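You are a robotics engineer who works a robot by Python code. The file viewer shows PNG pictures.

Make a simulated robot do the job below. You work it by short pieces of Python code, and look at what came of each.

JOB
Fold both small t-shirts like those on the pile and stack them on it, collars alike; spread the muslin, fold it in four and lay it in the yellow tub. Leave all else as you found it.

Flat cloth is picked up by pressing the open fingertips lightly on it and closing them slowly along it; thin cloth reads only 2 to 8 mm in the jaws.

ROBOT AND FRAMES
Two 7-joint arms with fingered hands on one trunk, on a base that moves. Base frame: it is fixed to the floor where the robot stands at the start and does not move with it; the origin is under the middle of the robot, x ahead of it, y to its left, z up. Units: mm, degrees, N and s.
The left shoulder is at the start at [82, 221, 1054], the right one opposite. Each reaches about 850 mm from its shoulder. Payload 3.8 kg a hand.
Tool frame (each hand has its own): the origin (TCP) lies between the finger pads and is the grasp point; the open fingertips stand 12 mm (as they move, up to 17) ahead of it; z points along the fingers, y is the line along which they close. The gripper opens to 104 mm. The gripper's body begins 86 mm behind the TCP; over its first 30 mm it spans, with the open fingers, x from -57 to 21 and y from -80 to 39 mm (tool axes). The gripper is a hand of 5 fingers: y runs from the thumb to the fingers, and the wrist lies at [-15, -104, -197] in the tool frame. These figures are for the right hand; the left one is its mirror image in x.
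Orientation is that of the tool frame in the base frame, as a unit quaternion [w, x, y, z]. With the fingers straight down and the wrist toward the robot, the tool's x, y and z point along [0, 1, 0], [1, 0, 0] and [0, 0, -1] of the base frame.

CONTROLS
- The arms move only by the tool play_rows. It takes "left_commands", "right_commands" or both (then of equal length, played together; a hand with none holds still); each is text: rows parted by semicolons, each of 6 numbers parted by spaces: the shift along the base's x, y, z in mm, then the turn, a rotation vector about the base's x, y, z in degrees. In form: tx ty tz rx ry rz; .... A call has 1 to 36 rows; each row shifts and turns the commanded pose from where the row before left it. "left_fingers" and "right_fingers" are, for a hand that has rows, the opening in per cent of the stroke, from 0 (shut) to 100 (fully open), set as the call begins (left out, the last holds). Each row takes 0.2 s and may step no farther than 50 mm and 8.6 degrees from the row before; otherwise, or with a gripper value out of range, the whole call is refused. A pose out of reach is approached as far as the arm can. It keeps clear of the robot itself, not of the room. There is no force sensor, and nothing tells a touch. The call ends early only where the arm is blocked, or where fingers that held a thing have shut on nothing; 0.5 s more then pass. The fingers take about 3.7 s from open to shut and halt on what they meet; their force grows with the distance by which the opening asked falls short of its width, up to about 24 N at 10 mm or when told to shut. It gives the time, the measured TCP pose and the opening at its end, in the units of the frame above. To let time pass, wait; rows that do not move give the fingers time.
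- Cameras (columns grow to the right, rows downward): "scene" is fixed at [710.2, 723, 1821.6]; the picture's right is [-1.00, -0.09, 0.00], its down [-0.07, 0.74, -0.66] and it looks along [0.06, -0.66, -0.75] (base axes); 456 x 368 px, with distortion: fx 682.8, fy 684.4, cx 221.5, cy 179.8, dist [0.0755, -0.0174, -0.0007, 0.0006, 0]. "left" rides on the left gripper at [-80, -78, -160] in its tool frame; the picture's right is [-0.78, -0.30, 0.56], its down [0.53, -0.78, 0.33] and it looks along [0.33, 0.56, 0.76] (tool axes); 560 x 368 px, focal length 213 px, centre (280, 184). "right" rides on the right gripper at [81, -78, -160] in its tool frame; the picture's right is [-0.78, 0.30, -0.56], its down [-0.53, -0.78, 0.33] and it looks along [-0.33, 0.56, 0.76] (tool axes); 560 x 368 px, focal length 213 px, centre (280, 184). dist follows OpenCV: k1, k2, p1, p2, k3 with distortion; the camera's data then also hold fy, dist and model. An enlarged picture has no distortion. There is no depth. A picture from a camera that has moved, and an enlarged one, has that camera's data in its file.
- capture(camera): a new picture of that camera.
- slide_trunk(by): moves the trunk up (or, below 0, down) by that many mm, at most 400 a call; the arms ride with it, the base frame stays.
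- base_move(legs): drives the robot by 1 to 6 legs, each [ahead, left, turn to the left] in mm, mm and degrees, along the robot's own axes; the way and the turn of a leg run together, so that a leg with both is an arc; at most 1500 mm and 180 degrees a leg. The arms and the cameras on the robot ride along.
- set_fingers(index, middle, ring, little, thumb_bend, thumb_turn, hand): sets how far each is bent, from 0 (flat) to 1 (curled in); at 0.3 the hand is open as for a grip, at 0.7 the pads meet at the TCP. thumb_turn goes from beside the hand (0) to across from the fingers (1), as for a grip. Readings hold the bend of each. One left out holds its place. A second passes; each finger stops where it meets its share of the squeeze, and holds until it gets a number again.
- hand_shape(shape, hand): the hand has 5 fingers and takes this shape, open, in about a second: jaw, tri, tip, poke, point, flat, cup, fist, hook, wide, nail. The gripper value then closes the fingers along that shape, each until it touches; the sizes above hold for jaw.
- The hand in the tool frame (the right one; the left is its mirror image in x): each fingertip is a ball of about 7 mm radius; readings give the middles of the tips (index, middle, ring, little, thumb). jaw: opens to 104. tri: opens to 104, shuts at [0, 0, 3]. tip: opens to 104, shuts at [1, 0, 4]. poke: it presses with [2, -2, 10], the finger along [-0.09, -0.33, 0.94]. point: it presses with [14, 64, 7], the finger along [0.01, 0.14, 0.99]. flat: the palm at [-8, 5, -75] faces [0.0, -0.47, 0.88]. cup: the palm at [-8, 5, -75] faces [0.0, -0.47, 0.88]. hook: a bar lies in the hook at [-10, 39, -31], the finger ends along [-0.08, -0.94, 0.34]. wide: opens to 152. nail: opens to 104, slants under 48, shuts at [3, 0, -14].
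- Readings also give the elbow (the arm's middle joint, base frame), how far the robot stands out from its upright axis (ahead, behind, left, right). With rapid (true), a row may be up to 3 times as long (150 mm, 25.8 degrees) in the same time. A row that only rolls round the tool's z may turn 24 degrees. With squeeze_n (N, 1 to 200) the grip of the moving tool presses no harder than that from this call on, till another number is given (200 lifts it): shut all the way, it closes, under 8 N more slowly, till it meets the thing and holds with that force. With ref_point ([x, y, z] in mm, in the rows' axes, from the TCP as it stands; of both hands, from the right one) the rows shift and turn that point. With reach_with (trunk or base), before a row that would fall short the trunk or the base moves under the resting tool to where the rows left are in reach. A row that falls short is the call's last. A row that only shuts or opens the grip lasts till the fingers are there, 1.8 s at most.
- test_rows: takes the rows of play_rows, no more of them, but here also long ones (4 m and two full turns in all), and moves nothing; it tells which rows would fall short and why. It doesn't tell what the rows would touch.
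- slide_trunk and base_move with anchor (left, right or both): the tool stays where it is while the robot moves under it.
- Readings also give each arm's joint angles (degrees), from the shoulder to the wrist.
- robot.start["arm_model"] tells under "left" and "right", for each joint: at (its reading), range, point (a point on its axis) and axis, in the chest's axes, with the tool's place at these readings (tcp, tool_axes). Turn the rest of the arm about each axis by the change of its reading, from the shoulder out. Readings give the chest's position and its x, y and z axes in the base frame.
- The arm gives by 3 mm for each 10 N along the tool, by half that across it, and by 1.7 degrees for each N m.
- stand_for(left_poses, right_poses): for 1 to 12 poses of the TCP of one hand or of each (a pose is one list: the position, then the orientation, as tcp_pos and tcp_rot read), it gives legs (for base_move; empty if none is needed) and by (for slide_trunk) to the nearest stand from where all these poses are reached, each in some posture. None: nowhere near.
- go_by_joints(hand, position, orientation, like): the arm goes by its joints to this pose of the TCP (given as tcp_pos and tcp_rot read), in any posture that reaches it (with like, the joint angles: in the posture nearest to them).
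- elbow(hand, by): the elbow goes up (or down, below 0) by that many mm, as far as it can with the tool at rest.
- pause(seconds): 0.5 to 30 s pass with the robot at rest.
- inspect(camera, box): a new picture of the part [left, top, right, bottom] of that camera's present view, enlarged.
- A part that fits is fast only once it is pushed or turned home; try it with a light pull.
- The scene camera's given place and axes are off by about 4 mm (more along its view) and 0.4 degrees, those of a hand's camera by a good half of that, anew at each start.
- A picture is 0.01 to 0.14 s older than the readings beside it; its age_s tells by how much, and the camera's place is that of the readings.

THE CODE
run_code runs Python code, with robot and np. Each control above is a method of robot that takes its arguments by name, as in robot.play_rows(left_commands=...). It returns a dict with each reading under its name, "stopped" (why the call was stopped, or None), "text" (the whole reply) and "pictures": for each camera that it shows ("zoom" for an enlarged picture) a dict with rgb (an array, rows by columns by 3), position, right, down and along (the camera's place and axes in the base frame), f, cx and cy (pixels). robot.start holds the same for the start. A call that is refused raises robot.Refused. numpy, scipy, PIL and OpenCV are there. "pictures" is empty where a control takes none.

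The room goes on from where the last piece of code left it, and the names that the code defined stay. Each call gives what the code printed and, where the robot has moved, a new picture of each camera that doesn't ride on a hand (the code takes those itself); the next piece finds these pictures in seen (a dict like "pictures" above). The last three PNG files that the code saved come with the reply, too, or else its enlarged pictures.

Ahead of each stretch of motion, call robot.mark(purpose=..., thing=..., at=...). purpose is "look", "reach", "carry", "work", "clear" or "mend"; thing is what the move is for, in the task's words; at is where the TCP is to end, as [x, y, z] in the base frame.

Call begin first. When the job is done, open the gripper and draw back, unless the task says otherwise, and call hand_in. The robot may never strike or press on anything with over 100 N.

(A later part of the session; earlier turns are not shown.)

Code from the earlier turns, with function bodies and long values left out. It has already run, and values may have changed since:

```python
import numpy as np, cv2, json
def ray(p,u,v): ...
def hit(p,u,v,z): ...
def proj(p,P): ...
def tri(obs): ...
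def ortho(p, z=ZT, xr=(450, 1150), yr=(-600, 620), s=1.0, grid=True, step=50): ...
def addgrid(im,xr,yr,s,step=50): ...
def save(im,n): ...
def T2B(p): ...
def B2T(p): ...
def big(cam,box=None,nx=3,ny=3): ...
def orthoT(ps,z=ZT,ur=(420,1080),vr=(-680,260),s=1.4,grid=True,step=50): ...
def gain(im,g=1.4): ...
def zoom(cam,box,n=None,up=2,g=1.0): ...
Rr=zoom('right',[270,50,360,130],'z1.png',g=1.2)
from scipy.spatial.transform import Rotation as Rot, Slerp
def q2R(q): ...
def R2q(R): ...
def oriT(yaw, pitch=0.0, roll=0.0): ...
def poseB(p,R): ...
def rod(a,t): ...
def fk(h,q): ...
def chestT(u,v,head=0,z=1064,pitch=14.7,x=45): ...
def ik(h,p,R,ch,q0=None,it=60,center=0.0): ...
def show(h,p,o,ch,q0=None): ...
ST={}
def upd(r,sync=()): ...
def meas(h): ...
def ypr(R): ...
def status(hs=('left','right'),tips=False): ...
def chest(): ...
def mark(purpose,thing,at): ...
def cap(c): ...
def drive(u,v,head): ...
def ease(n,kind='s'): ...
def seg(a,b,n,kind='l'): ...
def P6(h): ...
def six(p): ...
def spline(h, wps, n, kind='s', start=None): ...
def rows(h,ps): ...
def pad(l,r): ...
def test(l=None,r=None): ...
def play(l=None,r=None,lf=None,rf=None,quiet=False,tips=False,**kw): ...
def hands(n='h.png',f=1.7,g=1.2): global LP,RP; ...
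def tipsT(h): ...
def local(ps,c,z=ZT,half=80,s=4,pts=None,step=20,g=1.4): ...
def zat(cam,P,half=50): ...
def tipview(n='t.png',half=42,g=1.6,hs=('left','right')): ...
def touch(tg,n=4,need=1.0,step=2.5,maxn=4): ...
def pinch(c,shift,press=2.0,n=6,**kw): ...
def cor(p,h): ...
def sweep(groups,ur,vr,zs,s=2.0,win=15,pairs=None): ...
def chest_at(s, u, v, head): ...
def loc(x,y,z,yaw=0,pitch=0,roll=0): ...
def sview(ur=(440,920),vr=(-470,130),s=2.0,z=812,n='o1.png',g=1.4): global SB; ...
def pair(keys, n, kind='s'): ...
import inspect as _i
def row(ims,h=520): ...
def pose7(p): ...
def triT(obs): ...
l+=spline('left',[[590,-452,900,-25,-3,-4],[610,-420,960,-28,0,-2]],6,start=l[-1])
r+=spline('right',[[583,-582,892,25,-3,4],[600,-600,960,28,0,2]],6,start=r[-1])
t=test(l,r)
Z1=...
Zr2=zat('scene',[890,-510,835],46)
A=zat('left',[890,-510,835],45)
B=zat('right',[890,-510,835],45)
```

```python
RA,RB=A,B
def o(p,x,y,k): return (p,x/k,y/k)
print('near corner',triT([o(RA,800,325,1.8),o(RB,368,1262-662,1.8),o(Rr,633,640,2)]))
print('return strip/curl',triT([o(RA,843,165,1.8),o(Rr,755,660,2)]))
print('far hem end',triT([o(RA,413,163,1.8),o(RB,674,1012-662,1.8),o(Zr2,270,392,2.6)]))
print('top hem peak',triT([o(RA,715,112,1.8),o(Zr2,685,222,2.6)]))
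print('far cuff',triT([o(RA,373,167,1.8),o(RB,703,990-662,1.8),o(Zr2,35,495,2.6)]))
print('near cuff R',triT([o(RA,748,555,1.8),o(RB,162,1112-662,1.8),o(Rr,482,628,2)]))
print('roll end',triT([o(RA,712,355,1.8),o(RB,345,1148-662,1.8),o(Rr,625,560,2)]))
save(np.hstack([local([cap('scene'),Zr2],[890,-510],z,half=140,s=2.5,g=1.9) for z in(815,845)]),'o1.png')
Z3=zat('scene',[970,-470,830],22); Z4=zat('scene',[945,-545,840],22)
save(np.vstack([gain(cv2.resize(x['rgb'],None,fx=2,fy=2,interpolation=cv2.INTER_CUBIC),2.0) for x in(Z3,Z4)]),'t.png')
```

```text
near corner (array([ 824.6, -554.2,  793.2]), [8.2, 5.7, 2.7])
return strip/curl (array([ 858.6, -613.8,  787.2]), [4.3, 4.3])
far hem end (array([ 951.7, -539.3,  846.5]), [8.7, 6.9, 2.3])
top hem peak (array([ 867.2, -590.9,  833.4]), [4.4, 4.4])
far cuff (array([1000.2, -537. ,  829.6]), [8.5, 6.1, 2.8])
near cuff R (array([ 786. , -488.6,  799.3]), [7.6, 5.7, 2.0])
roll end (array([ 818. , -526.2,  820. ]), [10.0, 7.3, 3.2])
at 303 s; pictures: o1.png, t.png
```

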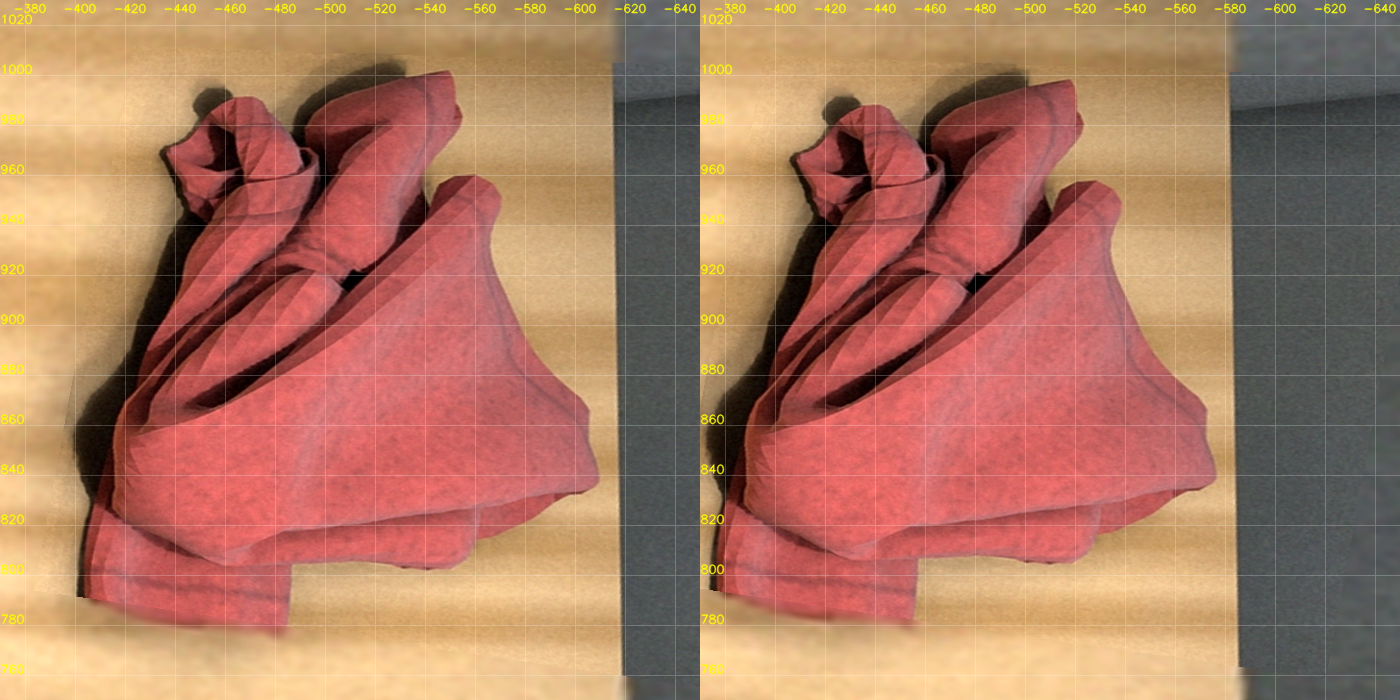

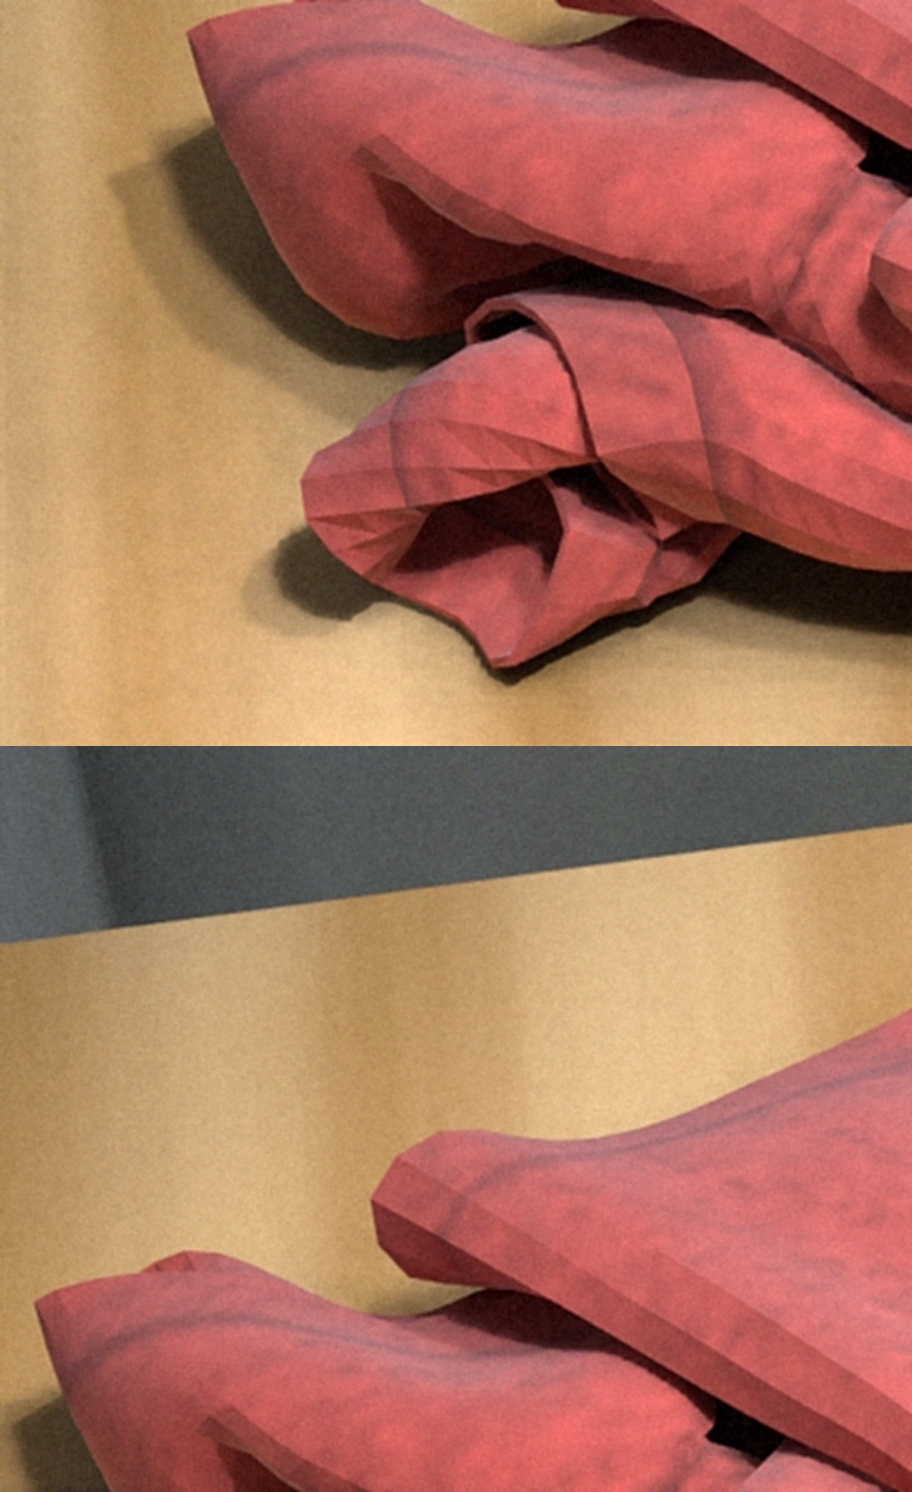

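```python
c0,Rc0=chest()
for du,dv,dz in((97,93,0),(97+17,93,-55),(97+30,93,-100)):
    ch=(c0+[du,dv,dz],Rc0); print(du,dv,dz)
    for yaw,p in((40,0),(40,12),(40,25)):
        show('right',[945,-535,822],(yaw,p),ch,ST['right_joint angles'])
print(robot.stand_for(right_poses=[pose7([945,-535,822,40,10])]))
```

```text
97 93 0
right [945, -535, 822] (40, 0) err 14 marg 1 [ 77.  -1. -59.   3.  87. -46. -51.] [ 553. -607. 1124.]
right [945, -535, 822] (40, 12) err 0 marg 32 [ 65.  16. -57.  34.  87. -38. -44.] [ 530. -693. 1072.]
right [945, -535, 822] (40, 25) err 0 marg 41 [ 58.  21. -53.  43. 104. -28. -61.] [ 506. -720. 1044.]
114 93 -55
right [945, -535, 822] (40, 0) err 0 marg 40 [ 72.  17. -60.  42.  74. -53. -25.] [ 558. -701. 1047.]
right [945, -535, 822] (40, 12) err 0 marg 49 [ 65.  26. -58.  55.  78. -42. -26.] [ 534. -743. 1021.]
right [945, -535, 822] (40, 25) err 0 marg 54 [ 59.  31. -58.  62.  91. -27. -37.] [ 510. -769. 1003.]
127 93 -100
right [945, -535, 822] (40, 0) err 0 marg 46 [ 73.  23. -60.  54.  72. -58. -18.] [ 566. -729. 1010.]
right [945, -535, 822] (40, 12) err 0 marg 53 [ 66.  30. -57.  65.  74. -46. -18.] [ 541. -765.  986.]
right [945, -535, 822] (40, 25) err 0 marg 59 [ 60.  36. -57.  72.  82. -31. -24.] [ 516. -792.  969.]
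{'stopped': None, 'text': 'legs: [[75.0, 0.0, 0.0], [0.0, 0.0, 15.0]]\nby: -200.0', 'legs': [[75.0, 0.0, 0.0], [0.0, 0.0, 15.0]], 'by': -200.0, 'pictures': {}}
at 303 s; pictures: scene
```

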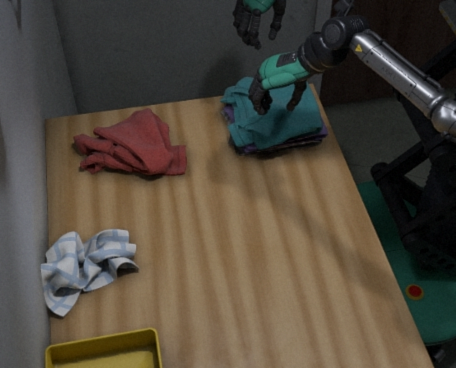

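```python
mark('reach','red t-shirt: far hem corner',[940,-540,880])
upd(robot.base_move(legs=[drive(230,-385,0)]),('left','right'))
upd(robot.slide_trunk(by=-55,anchor='both'),('left','right')); status()
r=spline('right',[[820,-530,950,38,6,0],[925,-555,905,48,12,0]],12)
t=test(None,r)
if t['text'].startswith('every'):
    play(None,r,rf=42)
    A=zat('right',[935,-540,830],70); save(gain(cv2.resize(A['rgb'],None,fx=2,fy=2,interpolation=cv2.INTER_CUBIC),1.6),'t.png'); hands()
```

```text
t 306.3 stopped None base [ 229. -385.] 0.1 chest [ 243. -386. 1146.] [-220.0, 236.0]
  left [ 701.7 -298.3  962. ] [-28.6  -0.1  -2. ] dev [0. 0. 0.] w 26.3 q [ 78.  53. -65. 124.  63. -74.  40.] elb [ 469.   53. 1084.]
  right [ 690.5 -478.1  961.4] [27.4  0.3  2.1] dev [0. 0. 0.] w 27.7 q [ 64.  50. -50. 127.  58. -81.  38.] elb [ 461. -818. 1042.]
right 12 max step 25.9 mm 2.5 deg
every row is in reach
right fingertips at the last pose, as now bent (base frame): [[1045.0, -260.0, 904.0], [1060.0, -267.0, 904.0], [1075.0, -275.0, 908.0], [1089.0, -283.0, 920.0], [1032.0, -300.0, 896.0]]
t 309.1 stopped None base [ 229. -385.] 0.1 chest [ 243. -386. 1146.] [-220.0, 236.0]
  right [ 925.2 -554.5  903.8] [48.  11.8  0.3] dev [ 0.2  0.5 -1.2] w 42.0 q [ 70.  31. -45.  60.  82. -60. -37.] elb [ 522. -739. 1033.]
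at 309 s; pictures: scene, t.png, h.png
```

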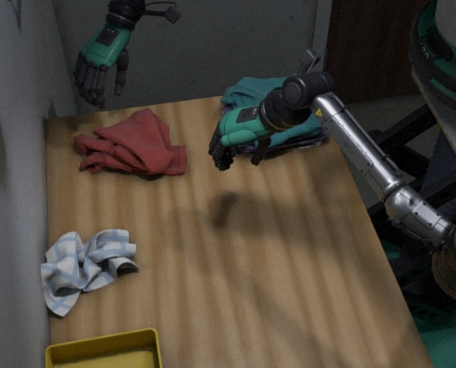

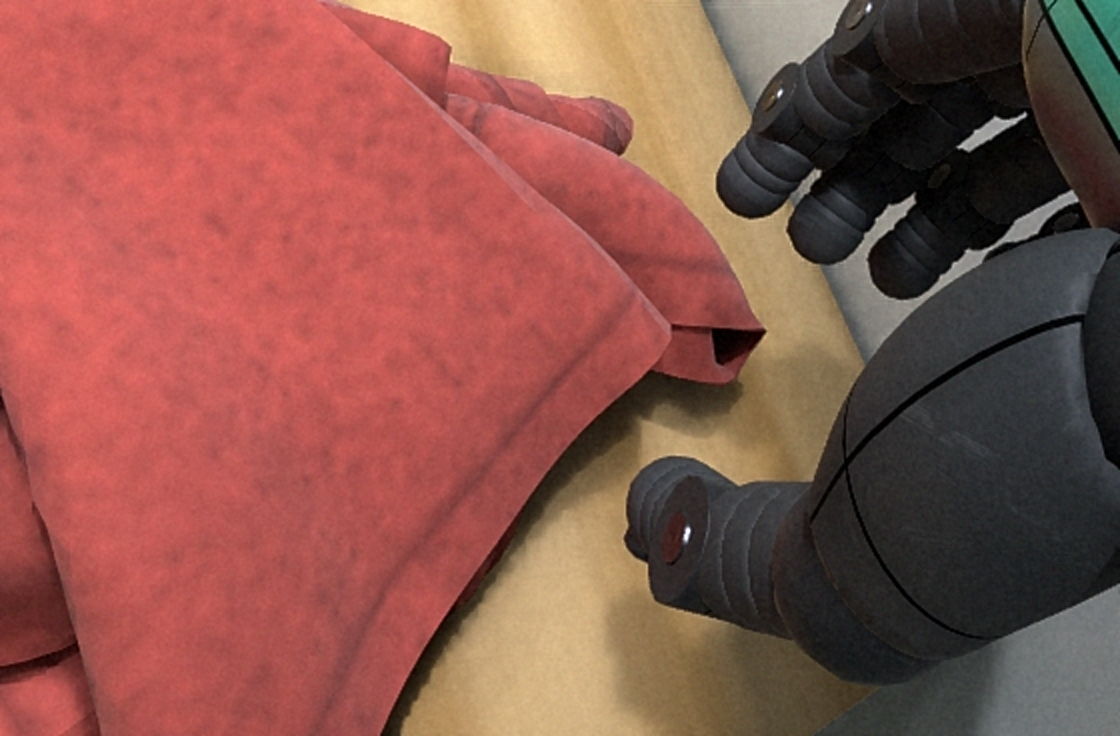

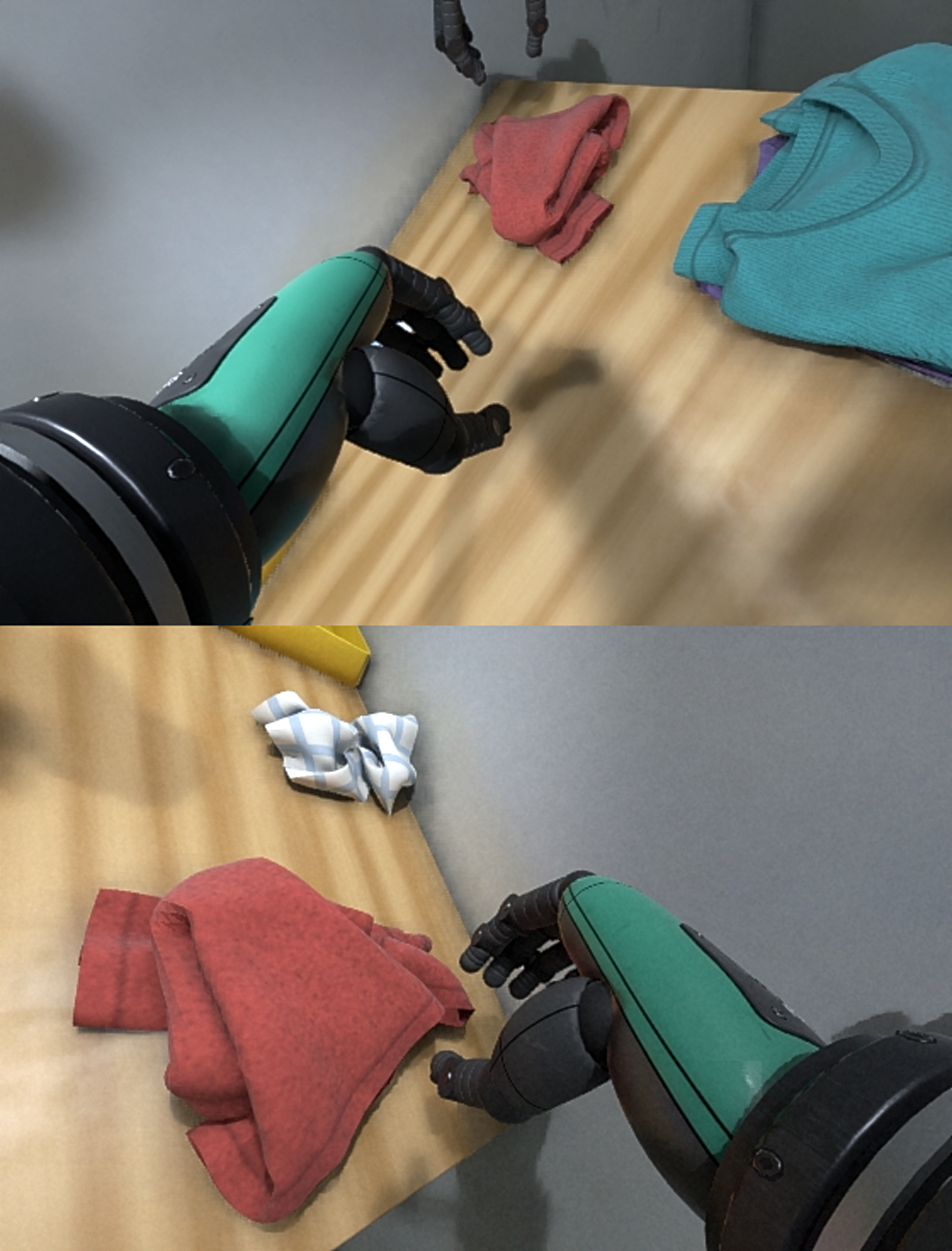

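```python
print(triT([o(A,668,335,2),o(RB,674,1012-662,1.8)]), triT([o(A,668,335,2),o(Zr2,262,400,2.6)]))
print('N',triT([o(RP,187,1130-626,1.7),o(RB,368,1262-662,1.8)]),triT([o(RP,187,1130-626,1.7),o(LP,607,150,1.7)]))
save(np.hstack([local([RP,A],[920,-540],z,half=100,s=3.3,g=1.5) for z in(820,842)]),'o1.png')
```

```text
(array([ 969.5, -537.9,  827.3]), [0.1, 0.1]) (array([ 954.6, -540.2,  842.7]), [2.2, 2.2])
N (array([ 815.2, -553.3,  795.2]), [1.2, 1.2]) (array([ 820.7, -550.7,  811.4]), [9.0, 9.0])
at 309 s; pictures: o1.png
```

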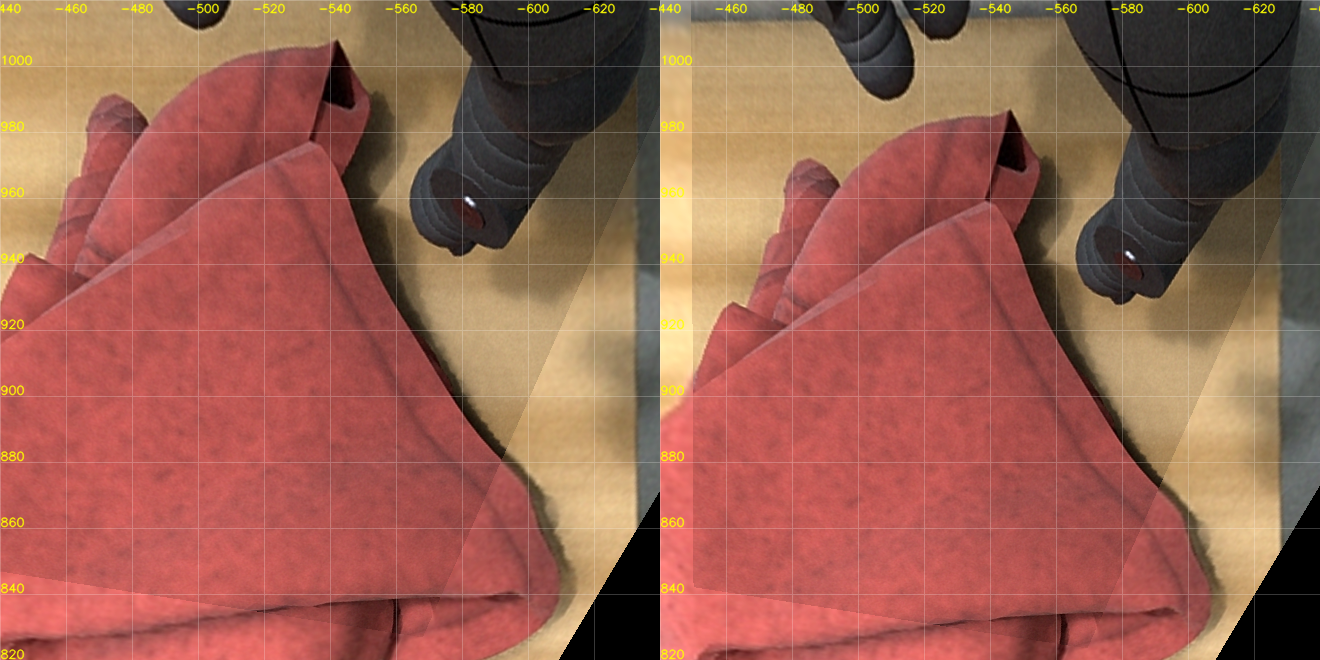

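```python
mark('reach','red t-shirt: far hem corner',[944,-536,820])
r=spline('right',[[941,-539,865,36,9,0],[944,-536,845,33,8,0],[944,-536,821,33,8,0]],8)
t=test(None,r)
if t['text'].startswith('every'):
    play(None,r,rf=36,tips=True)
    A=zat('right',[945,-535,825],55); Z=zat('scene',[945,-535,835],28)
    save(np.vstack([gain(cv2.resize(A['rgb'],(1000,657),interpolation=cv2.INTER_CUBIC),1.6),gain(cv2.resize(Z['rgb'],(1000,810),interpolation=cv2.INTER_CUBIC),2)]),'t.png')
```

```text
right 8 max step 15.5 mm 3.0 deg
every row is in reach
right fingertips at the last pose, as now bent (base frame): [[1069.0, -232.0, 820.0], [1082.0, -243.0, 820.0], [1094.0, -255.0, 824.0], [1106.0, -264.0, 836.0], [1036.0, -281.0, 813.0]]
t 311.0 stopped None base [ 229. -385.] 0.1 chest [ 243. -386. 1147.] [-220.0, 236.0]
  right [ 944.5 -535.2  820.6] [32.9  8.   0.1] dev [ 0.5  0.8 -0.4] w 38.6 q [ 67.  25. -52.  55.  67. -47. -18.] elb [ 526. -709. 1015.]
    tips [[6.2, 25.8, 3.7], [-11.1, 26.3, 4.1], [-28.3, 26.3, -0.5], [-42.8, 28.0, -11.9], [-0.2, -25.3, 3.4]] [0.56, 0.55, 0.56, 0.56, 0.55, 1.0]
at 311 s; pictures: scene, t.png
```

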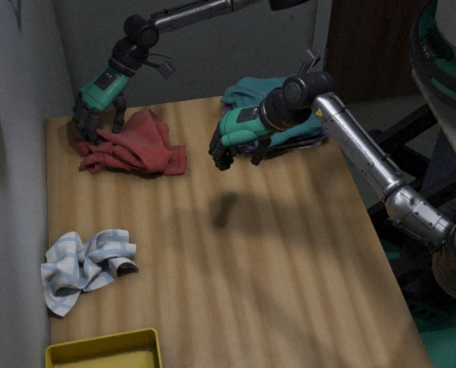

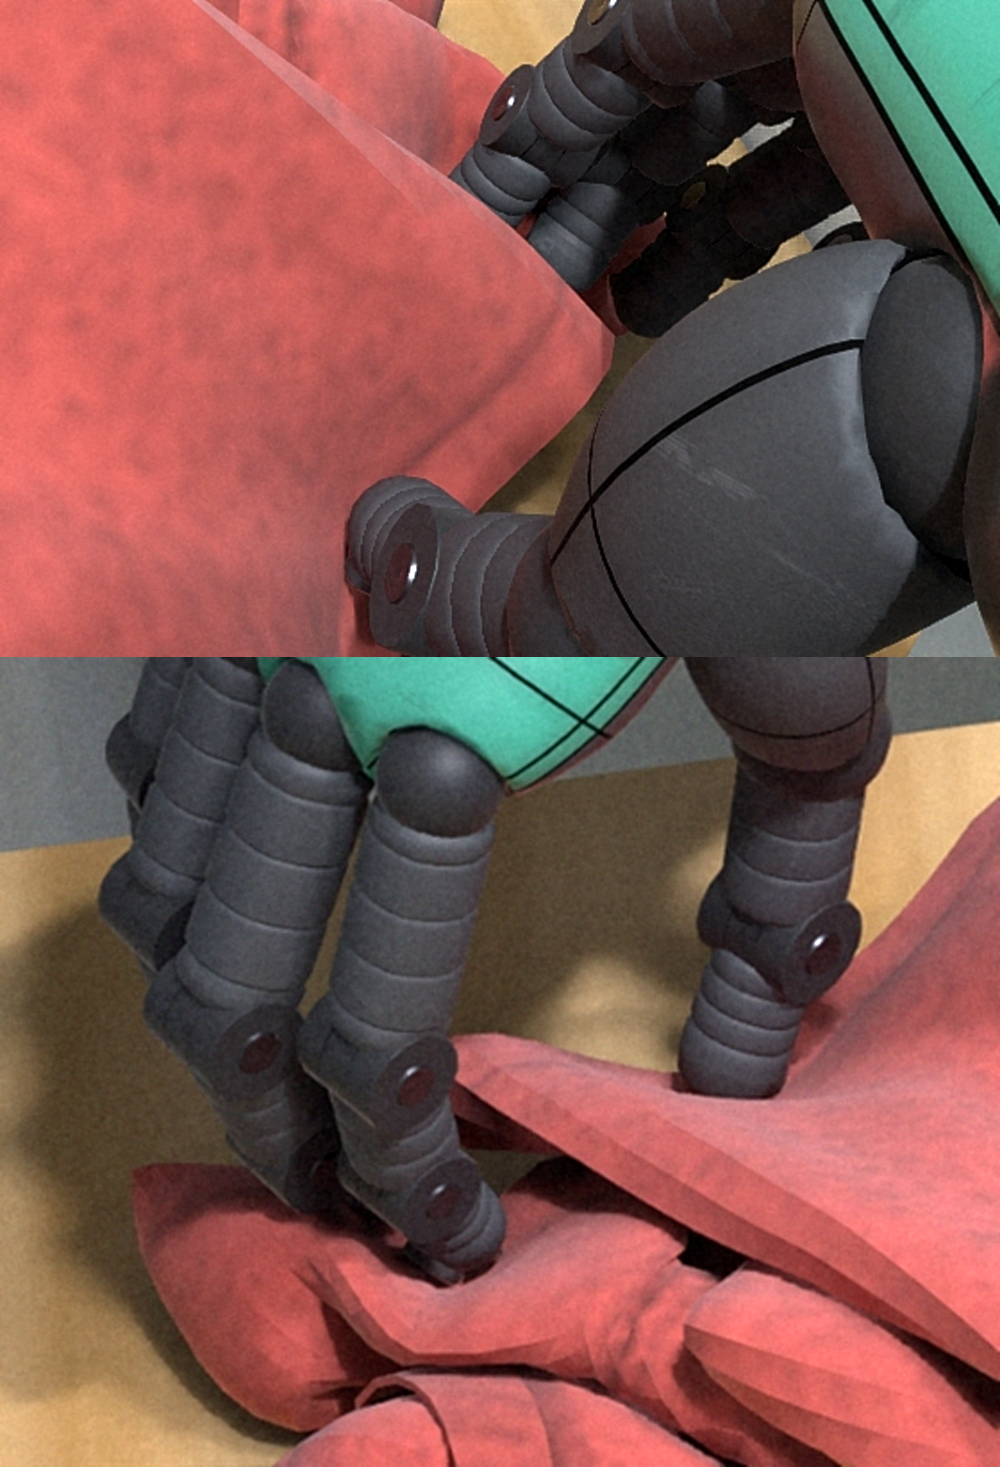

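```python
mark('work','red t-shirt: lift by a hem corner to spread it',[900,-500,930])
p=P6('right'); q=p+[3,1,5,0,0,0]
play(None,seg(p,q,6)+[q]*2,rf=0,tips=True,squeeze_n=18)
r=spline('right',[[946,-534,850,33,8,0],[935,-525,905,36,10,0]],6)
play(None,r,tips=True)
A=zat('right',[935,-525,890],80); Z=zat('scene',[900,-510,870],50)
save(np.vstack([gain(cv2.resize(A['rgb'],(1000,657),interpolation=cv2.INTER_CUBIC),1.6),gain(cv2.resize(Z['rgb'],(1000,810),interpolation=cv2.INTER_CUBIC),2)]),'t.png')
```

```text
t 314.8 stopped None base [ 229. -385.] 0.1 chest [ 243. -386. 1147.] [-220.0, 236.0]
  right [ 946.8 -534.6  824.7] [32.9  8.   0.1] dev [-0.2  0.4 -1.3] w 0.0 q [ 68.  25. -52.  54.  67. -48. -18.] elb [ 528. -708. 1017.]
    tips [[9.1, 3.9, 5.4], [-10.7, 2.8, 3.7], [-28.0, 0.5, 0.6], [-43.3, 1.6, -11.7], [-1.5, -8.8, 4.2]] [0.69, 0.71, 0.72, 0.72, 0.7, 1.0]
t 316.5 stopped None base [ 229. -385.] 0.1 chest [ 243. -386. 1147.] [-220.0, 236.0]
  right [ 934.6 -524.4  904.2] [36.1  9.8 -0. ] dev [-0.4  0.6 -0.8] w 0.0 q [ 72.  30. -52.  66.  68. -54. -14.] elb [ 526. -732. 1038.]
    tips [[9.1, 3.9, 5.4], [-10.7, 2.8, 3.7], [-28.0, 0.5, 0.6], [-43.3, 1.6, -11.7], [-1.5, -8.8, 4.2]] [0.69, 0.71, 0.72, 0.72, 0.7, 1.0]
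at 317 s; pictures: scene, t.png
```

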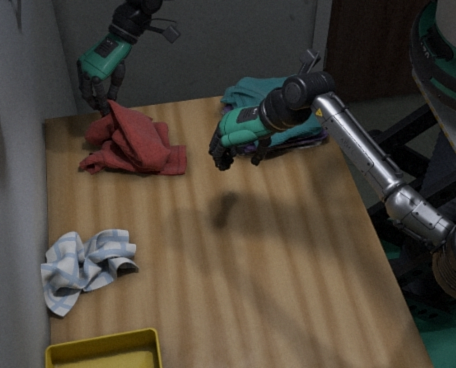

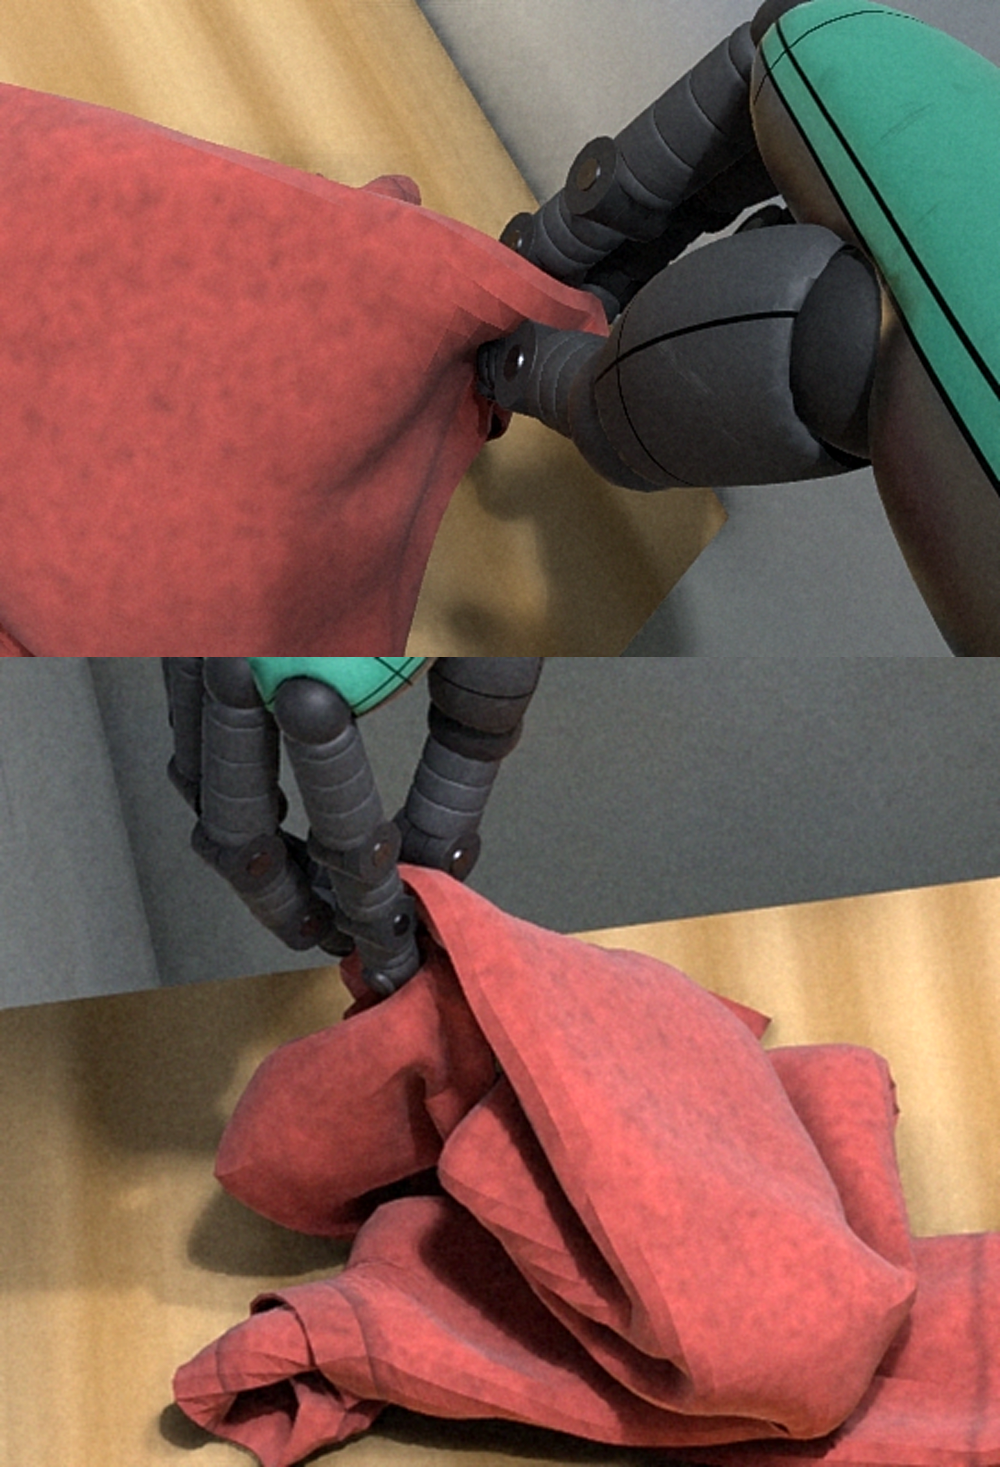

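```python
hands(); B=zat('right',[840,-540,830],90); A=zat('left',[860,-530,850],45)
save(np.vstack([gain(cv2.resize(x['rgb'],(1000,657),interpolation=cv2.INTER_CUBIC),1.6) for x in(A,B)]),'t.png')
```

```text
at 317 s; pictures: h.png, t.png
```

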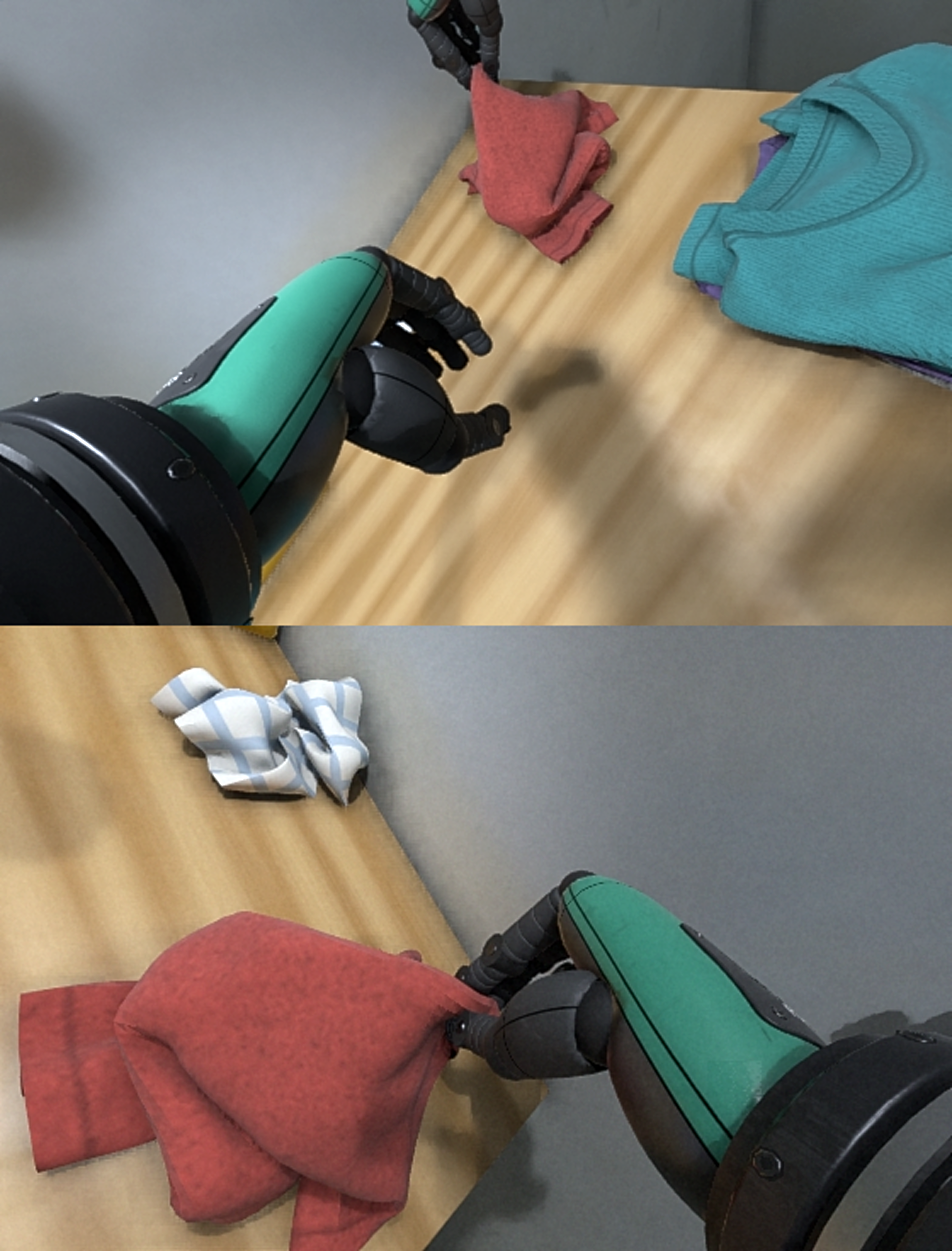

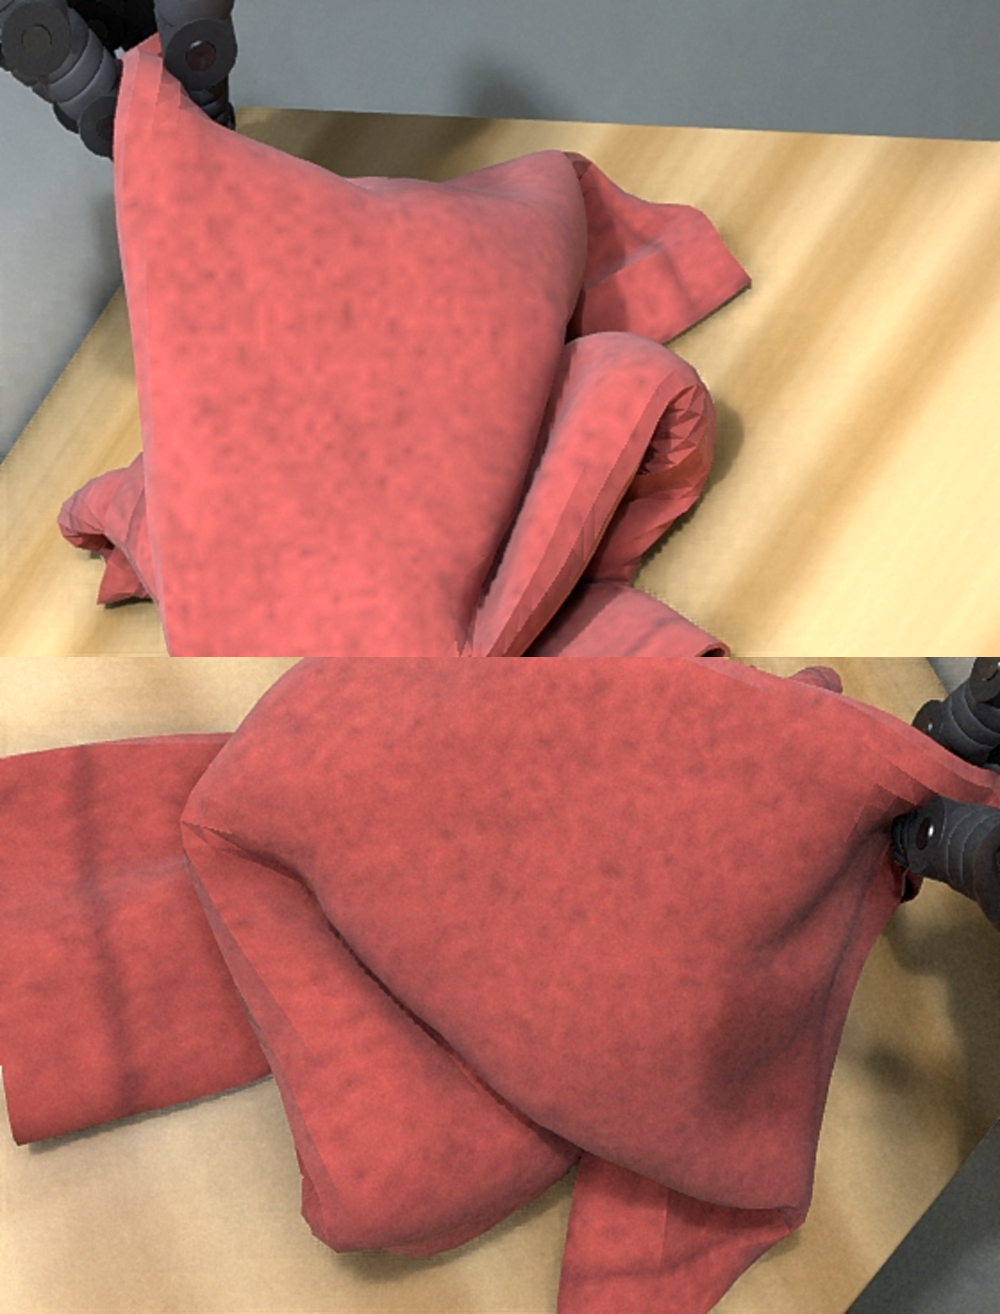

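```python
ch=chest()
for yaw,p in((0,40),(-30,40),(-45,30),(-60,30),(-45,55)):
    show('right',[800,-380,1330],(yaw,p),ch,ST['right_joint angles'])
r=spline('right',[[905,-505,1020,30,18,0],[860,-460,1180,15,30,0],[800,-390,1320,-10,42,0]],22)
l=spline('left',[[660,-220,980,-35,10,5],[640,-140,1010,-40,30,15]],22)
t=test(l,r)
```

```text
right [800, -380, 1330] (0, 40) err 0 marg 24 [121.  20. -68.  95.  40. -91.  64.] [ 541. -680. 1258.]
right [800, -380, 1330] (-30, 40) err 0 marg 14 [ 146.    2. -100.   73.   59. -101.   85.] [ 484. -586. 1353.]
right [800, -380, 1330] (-45, 30) err 0 marg 8 [ 147.  -14. -109.   44.   74. -107.   81.] [ 473. -509. 1342.]
right [800, -380, 1330] (-60, 30) err 18 marg 0 [ 138.  -23.  -99.   26.   54. -115.   78.] [ 483. -466. 1303.]
right [800, -380, 1330] (-45, 55) err 0 marg 2 [  99.  -20.  -46.   65.  -45. -113.   46.] [ 548. -485. 1162.]
left 22 max step 10.4 mm 2.1 deg
right 22 max step 26.2 mm 3.6 deg
left hand would fall short: row 13, 14, 15, 16, 17, 18, 20, 22 (row 13: joint 4 at its end (1 is at the shoulder); short by 5.0 mm and 1.0 degrees; the last pose is in reach with the trunk moved by 100.0 mm; with reach_with the robot looks for a place from which the rows are in reach)
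left fingertips at the last pose, as now bent (base frame): [[671.0, 27.0, 1015.0], [676.0, 43.0, 1019.0], [678.0, 58.0, 1026.0], [678.0, 72.0, 1040.0], [639.0, 48.0, 996.0]]
right fingertips at the last pose, as now bent (base frame): [[881.0, -148.0, 1318.0], [882.0, -167.0, 1318.0], [879.0, -184.0, 1318.0], [873.0, -200.0, 1329.0], [872.0, -158.0, 1310.0]]
at 317 s; pictures: scene
```

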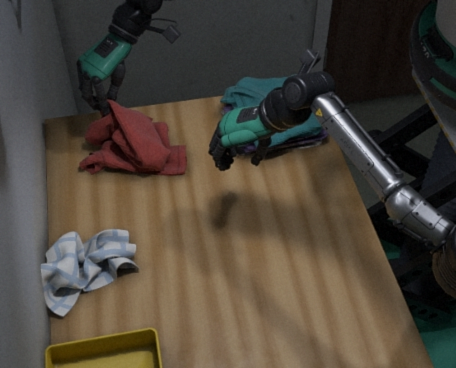

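```python
ch=chest()
for o_ in((-90,0,75),(-80,0,75),(-75,0,90),(-90,0,90)):
    show('right',[800,-420,1300],o_,ch,ST['right_joint angles'])
for o_ in((60,0,-90),(75,0,-90),(90,0,-90)):
    show('left',[760,-400,1040],o_,ch,ST['left_joint angles'])
    show('left',[720,-250,1040],o_,ch,ST['left_joint angles'])
from scipy.spatial.transform import Slerp
from scipy.interpolate import PchipInterpolator
def sl(h,wps,n,kind='s',start=None,rt=None):
    # like spline, but the turn goes by shortest arcs between the waypoints
    W=np.array([P6(h) if start is None else six(start)]+[six(w) for w in wps]); Rs=Rot.from_matrix([oriT(*w[3:]) for w in W])
    ang=np.degrees((Rs[1:]*Rs[:-1].inv()).magnitude())
    d=np.maximum(np.linalg.norm(np.diff(W[:,:3],axis=0),axis=1),4*ang)+1e-6; s=np.r_[0,np.cumsum(d)]/d.sum(); s[-1]=1
    e=np.clip(ease(n,kind),0,1); P=PchipInterpolator(s,W[:,:3])(e); R=Slerp(s,Rs)(e).as_matrix()
    return [np.r_[p,ypr(r_)] for p,r_ in zip(P,R)]
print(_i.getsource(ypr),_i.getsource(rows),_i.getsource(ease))
```

```text
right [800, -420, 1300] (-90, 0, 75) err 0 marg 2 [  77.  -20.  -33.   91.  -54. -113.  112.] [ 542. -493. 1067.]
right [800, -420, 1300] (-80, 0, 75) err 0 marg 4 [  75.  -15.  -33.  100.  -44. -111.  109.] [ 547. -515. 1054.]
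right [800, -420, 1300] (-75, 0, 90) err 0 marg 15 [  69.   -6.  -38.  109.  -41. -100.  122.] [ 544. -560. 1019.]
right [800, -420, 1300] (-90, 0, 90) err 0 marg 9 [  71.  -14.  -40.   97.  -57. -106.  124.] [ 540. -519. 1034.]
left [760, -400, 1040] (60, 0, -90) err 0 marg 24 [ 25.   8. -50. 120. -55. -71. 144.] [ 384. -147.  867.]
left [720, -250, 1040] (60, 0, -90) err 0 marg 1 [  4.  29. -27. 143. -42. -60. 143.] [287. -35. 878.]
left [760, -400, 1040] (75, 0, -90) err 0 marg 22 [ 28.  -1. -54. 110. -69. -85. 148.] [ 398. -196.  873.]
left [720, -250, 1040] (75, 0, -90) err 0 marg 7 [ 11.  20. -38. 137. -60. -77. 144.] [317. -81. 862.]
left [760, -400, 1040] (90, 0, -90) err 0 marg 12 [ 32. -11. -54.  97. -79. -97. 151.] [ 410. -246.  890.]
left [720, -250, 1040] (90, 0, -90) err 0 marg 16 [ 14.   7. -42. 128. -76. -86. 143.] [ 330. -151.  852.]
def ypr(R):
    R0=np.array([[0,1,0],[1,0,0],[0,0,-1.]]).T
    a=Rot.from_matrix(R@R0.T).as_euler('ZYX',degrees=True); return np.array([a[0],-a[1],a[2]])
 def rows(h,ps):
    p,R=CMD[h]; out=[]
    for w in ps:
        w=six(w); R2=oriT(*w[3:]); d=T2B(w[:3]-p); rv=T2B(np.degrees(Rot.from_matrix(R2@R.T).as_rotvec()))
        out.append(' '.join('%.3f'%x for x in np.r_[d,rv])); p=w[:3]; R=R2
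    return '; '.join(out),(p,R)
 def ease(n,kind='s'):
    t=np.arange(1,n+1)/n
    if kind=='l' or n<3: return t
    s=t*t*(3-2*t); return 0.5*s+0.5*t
at 317 s; pictures: none, as the robot has not moved
```

```python
mark('mend','red t-shirt: let go of the grip that caught the sleeve',[955,-500,875])
r=spline('right',[[955,-500,875,36,12,0]],4)
play(None,r,quiet=True)
r=[r[-1]]+spline('right',[[948,-505,915,38,12,0],[880,-600,985,45,20,0],[790,-690,1010,50,25,0]],11)
t=test(None,r)
if t['text'].startswith('every'):
    play(None,r,rf=30)
    hands(); Z=zat('scene',[890,-530,830],48); save(gain(cv2.resize(Z['rgb'],None,fx=2.2,fy=2.2,interpolation=cv2.INTER_CUBIC),1.9),'t.png')
    ch=chest()
    for dv in(0,-60,-120):
        for yaw in(0,15): show('left',[862,-565,817],(yaw,0),(ch[0]+[0,dv,0],ch[1]),ST['left_joint angles'])
```

```text
right 12 max step 38.5 mm 3.2 deg
every row is in reach
right fingertips at the last pose, as now bent (base frame): [[943.0, -440.0, 1006.0], [959.0, -449.0, 1007.0], [973.0, -459.0, 1008.0], [985.0, -469.0, 1020.0], [946.0, -454.0, 1001.0]]
t 321.4 stopped None base [ 229. -385.] 0.1 chest [ 243. -387. 1147.] [-220.0, 236.0]
  right [ 789.7 -688.9 1008.9] [50.1 24.7 -0.2] dev [-0.3  1.1 -1.1] w 30.8 q [ 44.  69. -22.  95. 114. -57. -44.] elb [ 370. -877. 1065.]
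left [862, -565, 817] (0, 0) err 11 marg 0 [ 85. -23. -97.  27.  52. -58.  65.] [ 532. -306. 1080.]
left [862, -565, 817] (15, 0) err 35 marg 0 [ 86. -23. -98.  29.  49. -67.  81.] [ 532. -306. 1079.]
left [862, -565, 817] (0, 0) err 0 marg 15 [ 81.  -8. -84.  48.  38. -66.  65.] [ 554. -294. 1056.]
left [862, -565, 817] (15, 0) err 0 marg 8 [ 82. -15. -86.  38.  37. -72.  78.] [ 545. -331. 1065.]
left [862, -565, 817] (0, 0) err 0 marg 28 [ 78.   5. -82.  63.  36. -68.  65.] [ 559. -289. 1044.]
left [862, -565, 817] (15, 0) err 0 marg 23 [ 80.  -0. -84.  57.  34. -76.  79.] [ 559. -317. 1051.]
at 321 s; pictures: scene, h.png, t.png
```

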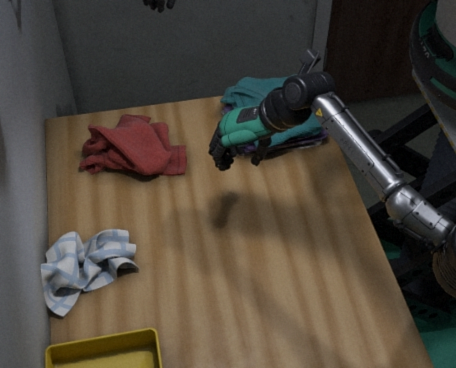

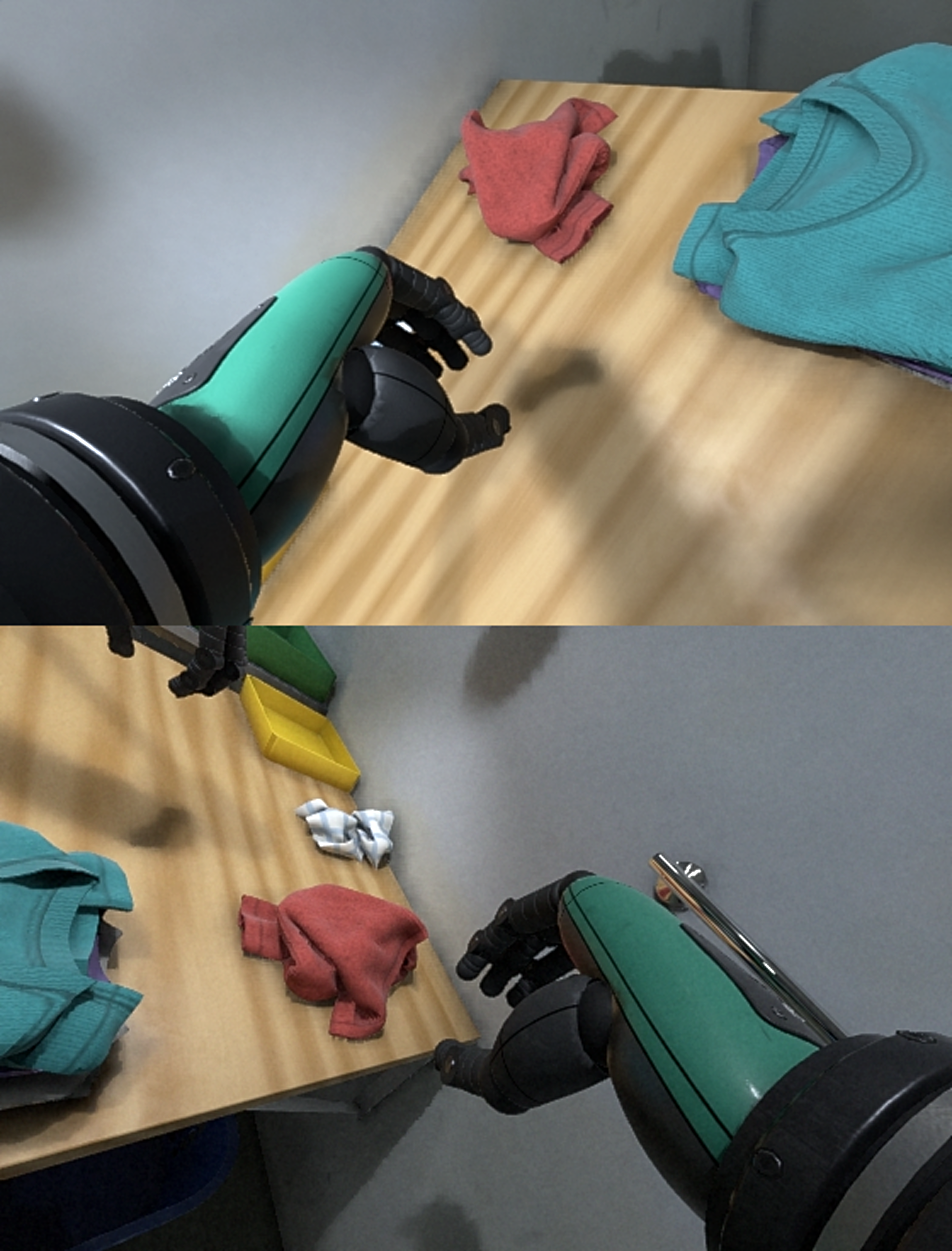

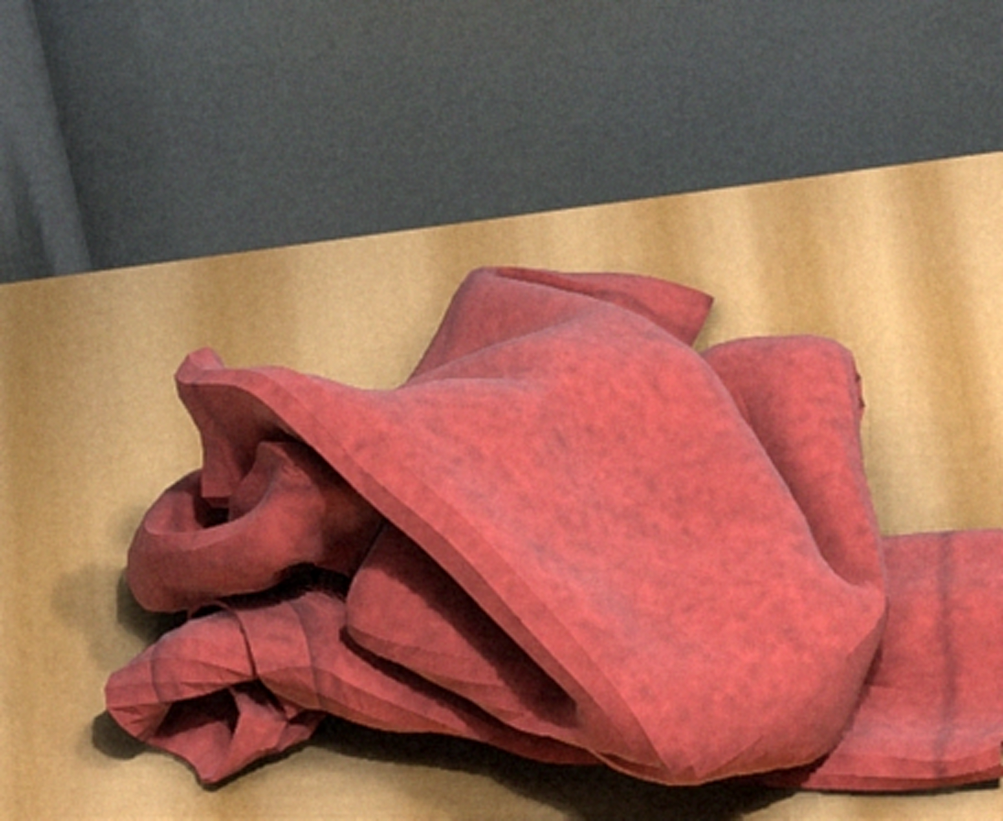

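```python
B=zat('right',[865,-570,805],42)
save(np.hstack([local([RP,B],[865,-555],802,half=70,s=5,g=1.6),local([cap('scene'),Z],[865,-555],809,half=70,s=5,g=1.9)]),'o1.png')
save(gain(cv2.resize(B['rgb'],(1000,657),interpolation=cv2.INTER_CUBIC),1.6),'t.png')
for dv in(-120,-200,-260):
    for yaw in(30,45,60): show('left',[860,-565,817],(yaw,0),(ch[0]+[0,dv,0],ch[1]),ST['left_joint angles'])
```

```text
left [860, -565, 817] (30, 0) err 0 marg 16 [ 81.  -7. -85.  48.  36. -82.  90.] [ 556. -351. 1059.]
left [860, -565, 817] (45, 0) err 0 marg 5 [ 83. -18. -86.  30.  38. -85.  98.] [ 540. -404. 1070.]
left [860, -565, 817] (60, 0) err 14 marg 0 [ 84. -23. -90.  21.  44. -88. 108.] [ 531. -426. 1078.]
left [860, -565, 817] (30, 0) err 0 marg 31 [ 80.   9. -84.  67.  35. -84.  90.] [ 560. -347. 1050.]
left [860, -565, 817] (45, 0) err 0 marg 25 [ 82.   3. -86.  57.  38. -90. 102.] [ 563. -381. 1060.]
left [860, -565, 817] (60, 0) err 0 marg 17 [ 84.  -6. -88.  43.  42. -94. 110.] [ 560. -423. 1068.]
left [860, -565, 817] (30, 0) err 0 marg 31 [ 78.  20. -82.  75.  34. -84.  88.] [ 550. -354. 1046.]
left [860, -565, 817] (45, 0) err 0 marg 25 [ 81.  14. -86.  68.  38. -90. 101.] [ 560. -383. 1058.]
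left [860, -565, 817] (60, 0) err 0 marg 20 [ 84.   7. -89.  57.  44. -95. 112.] [ 566. -417. 1069.]
at 321 s; pictures: o1.png, t.png
```

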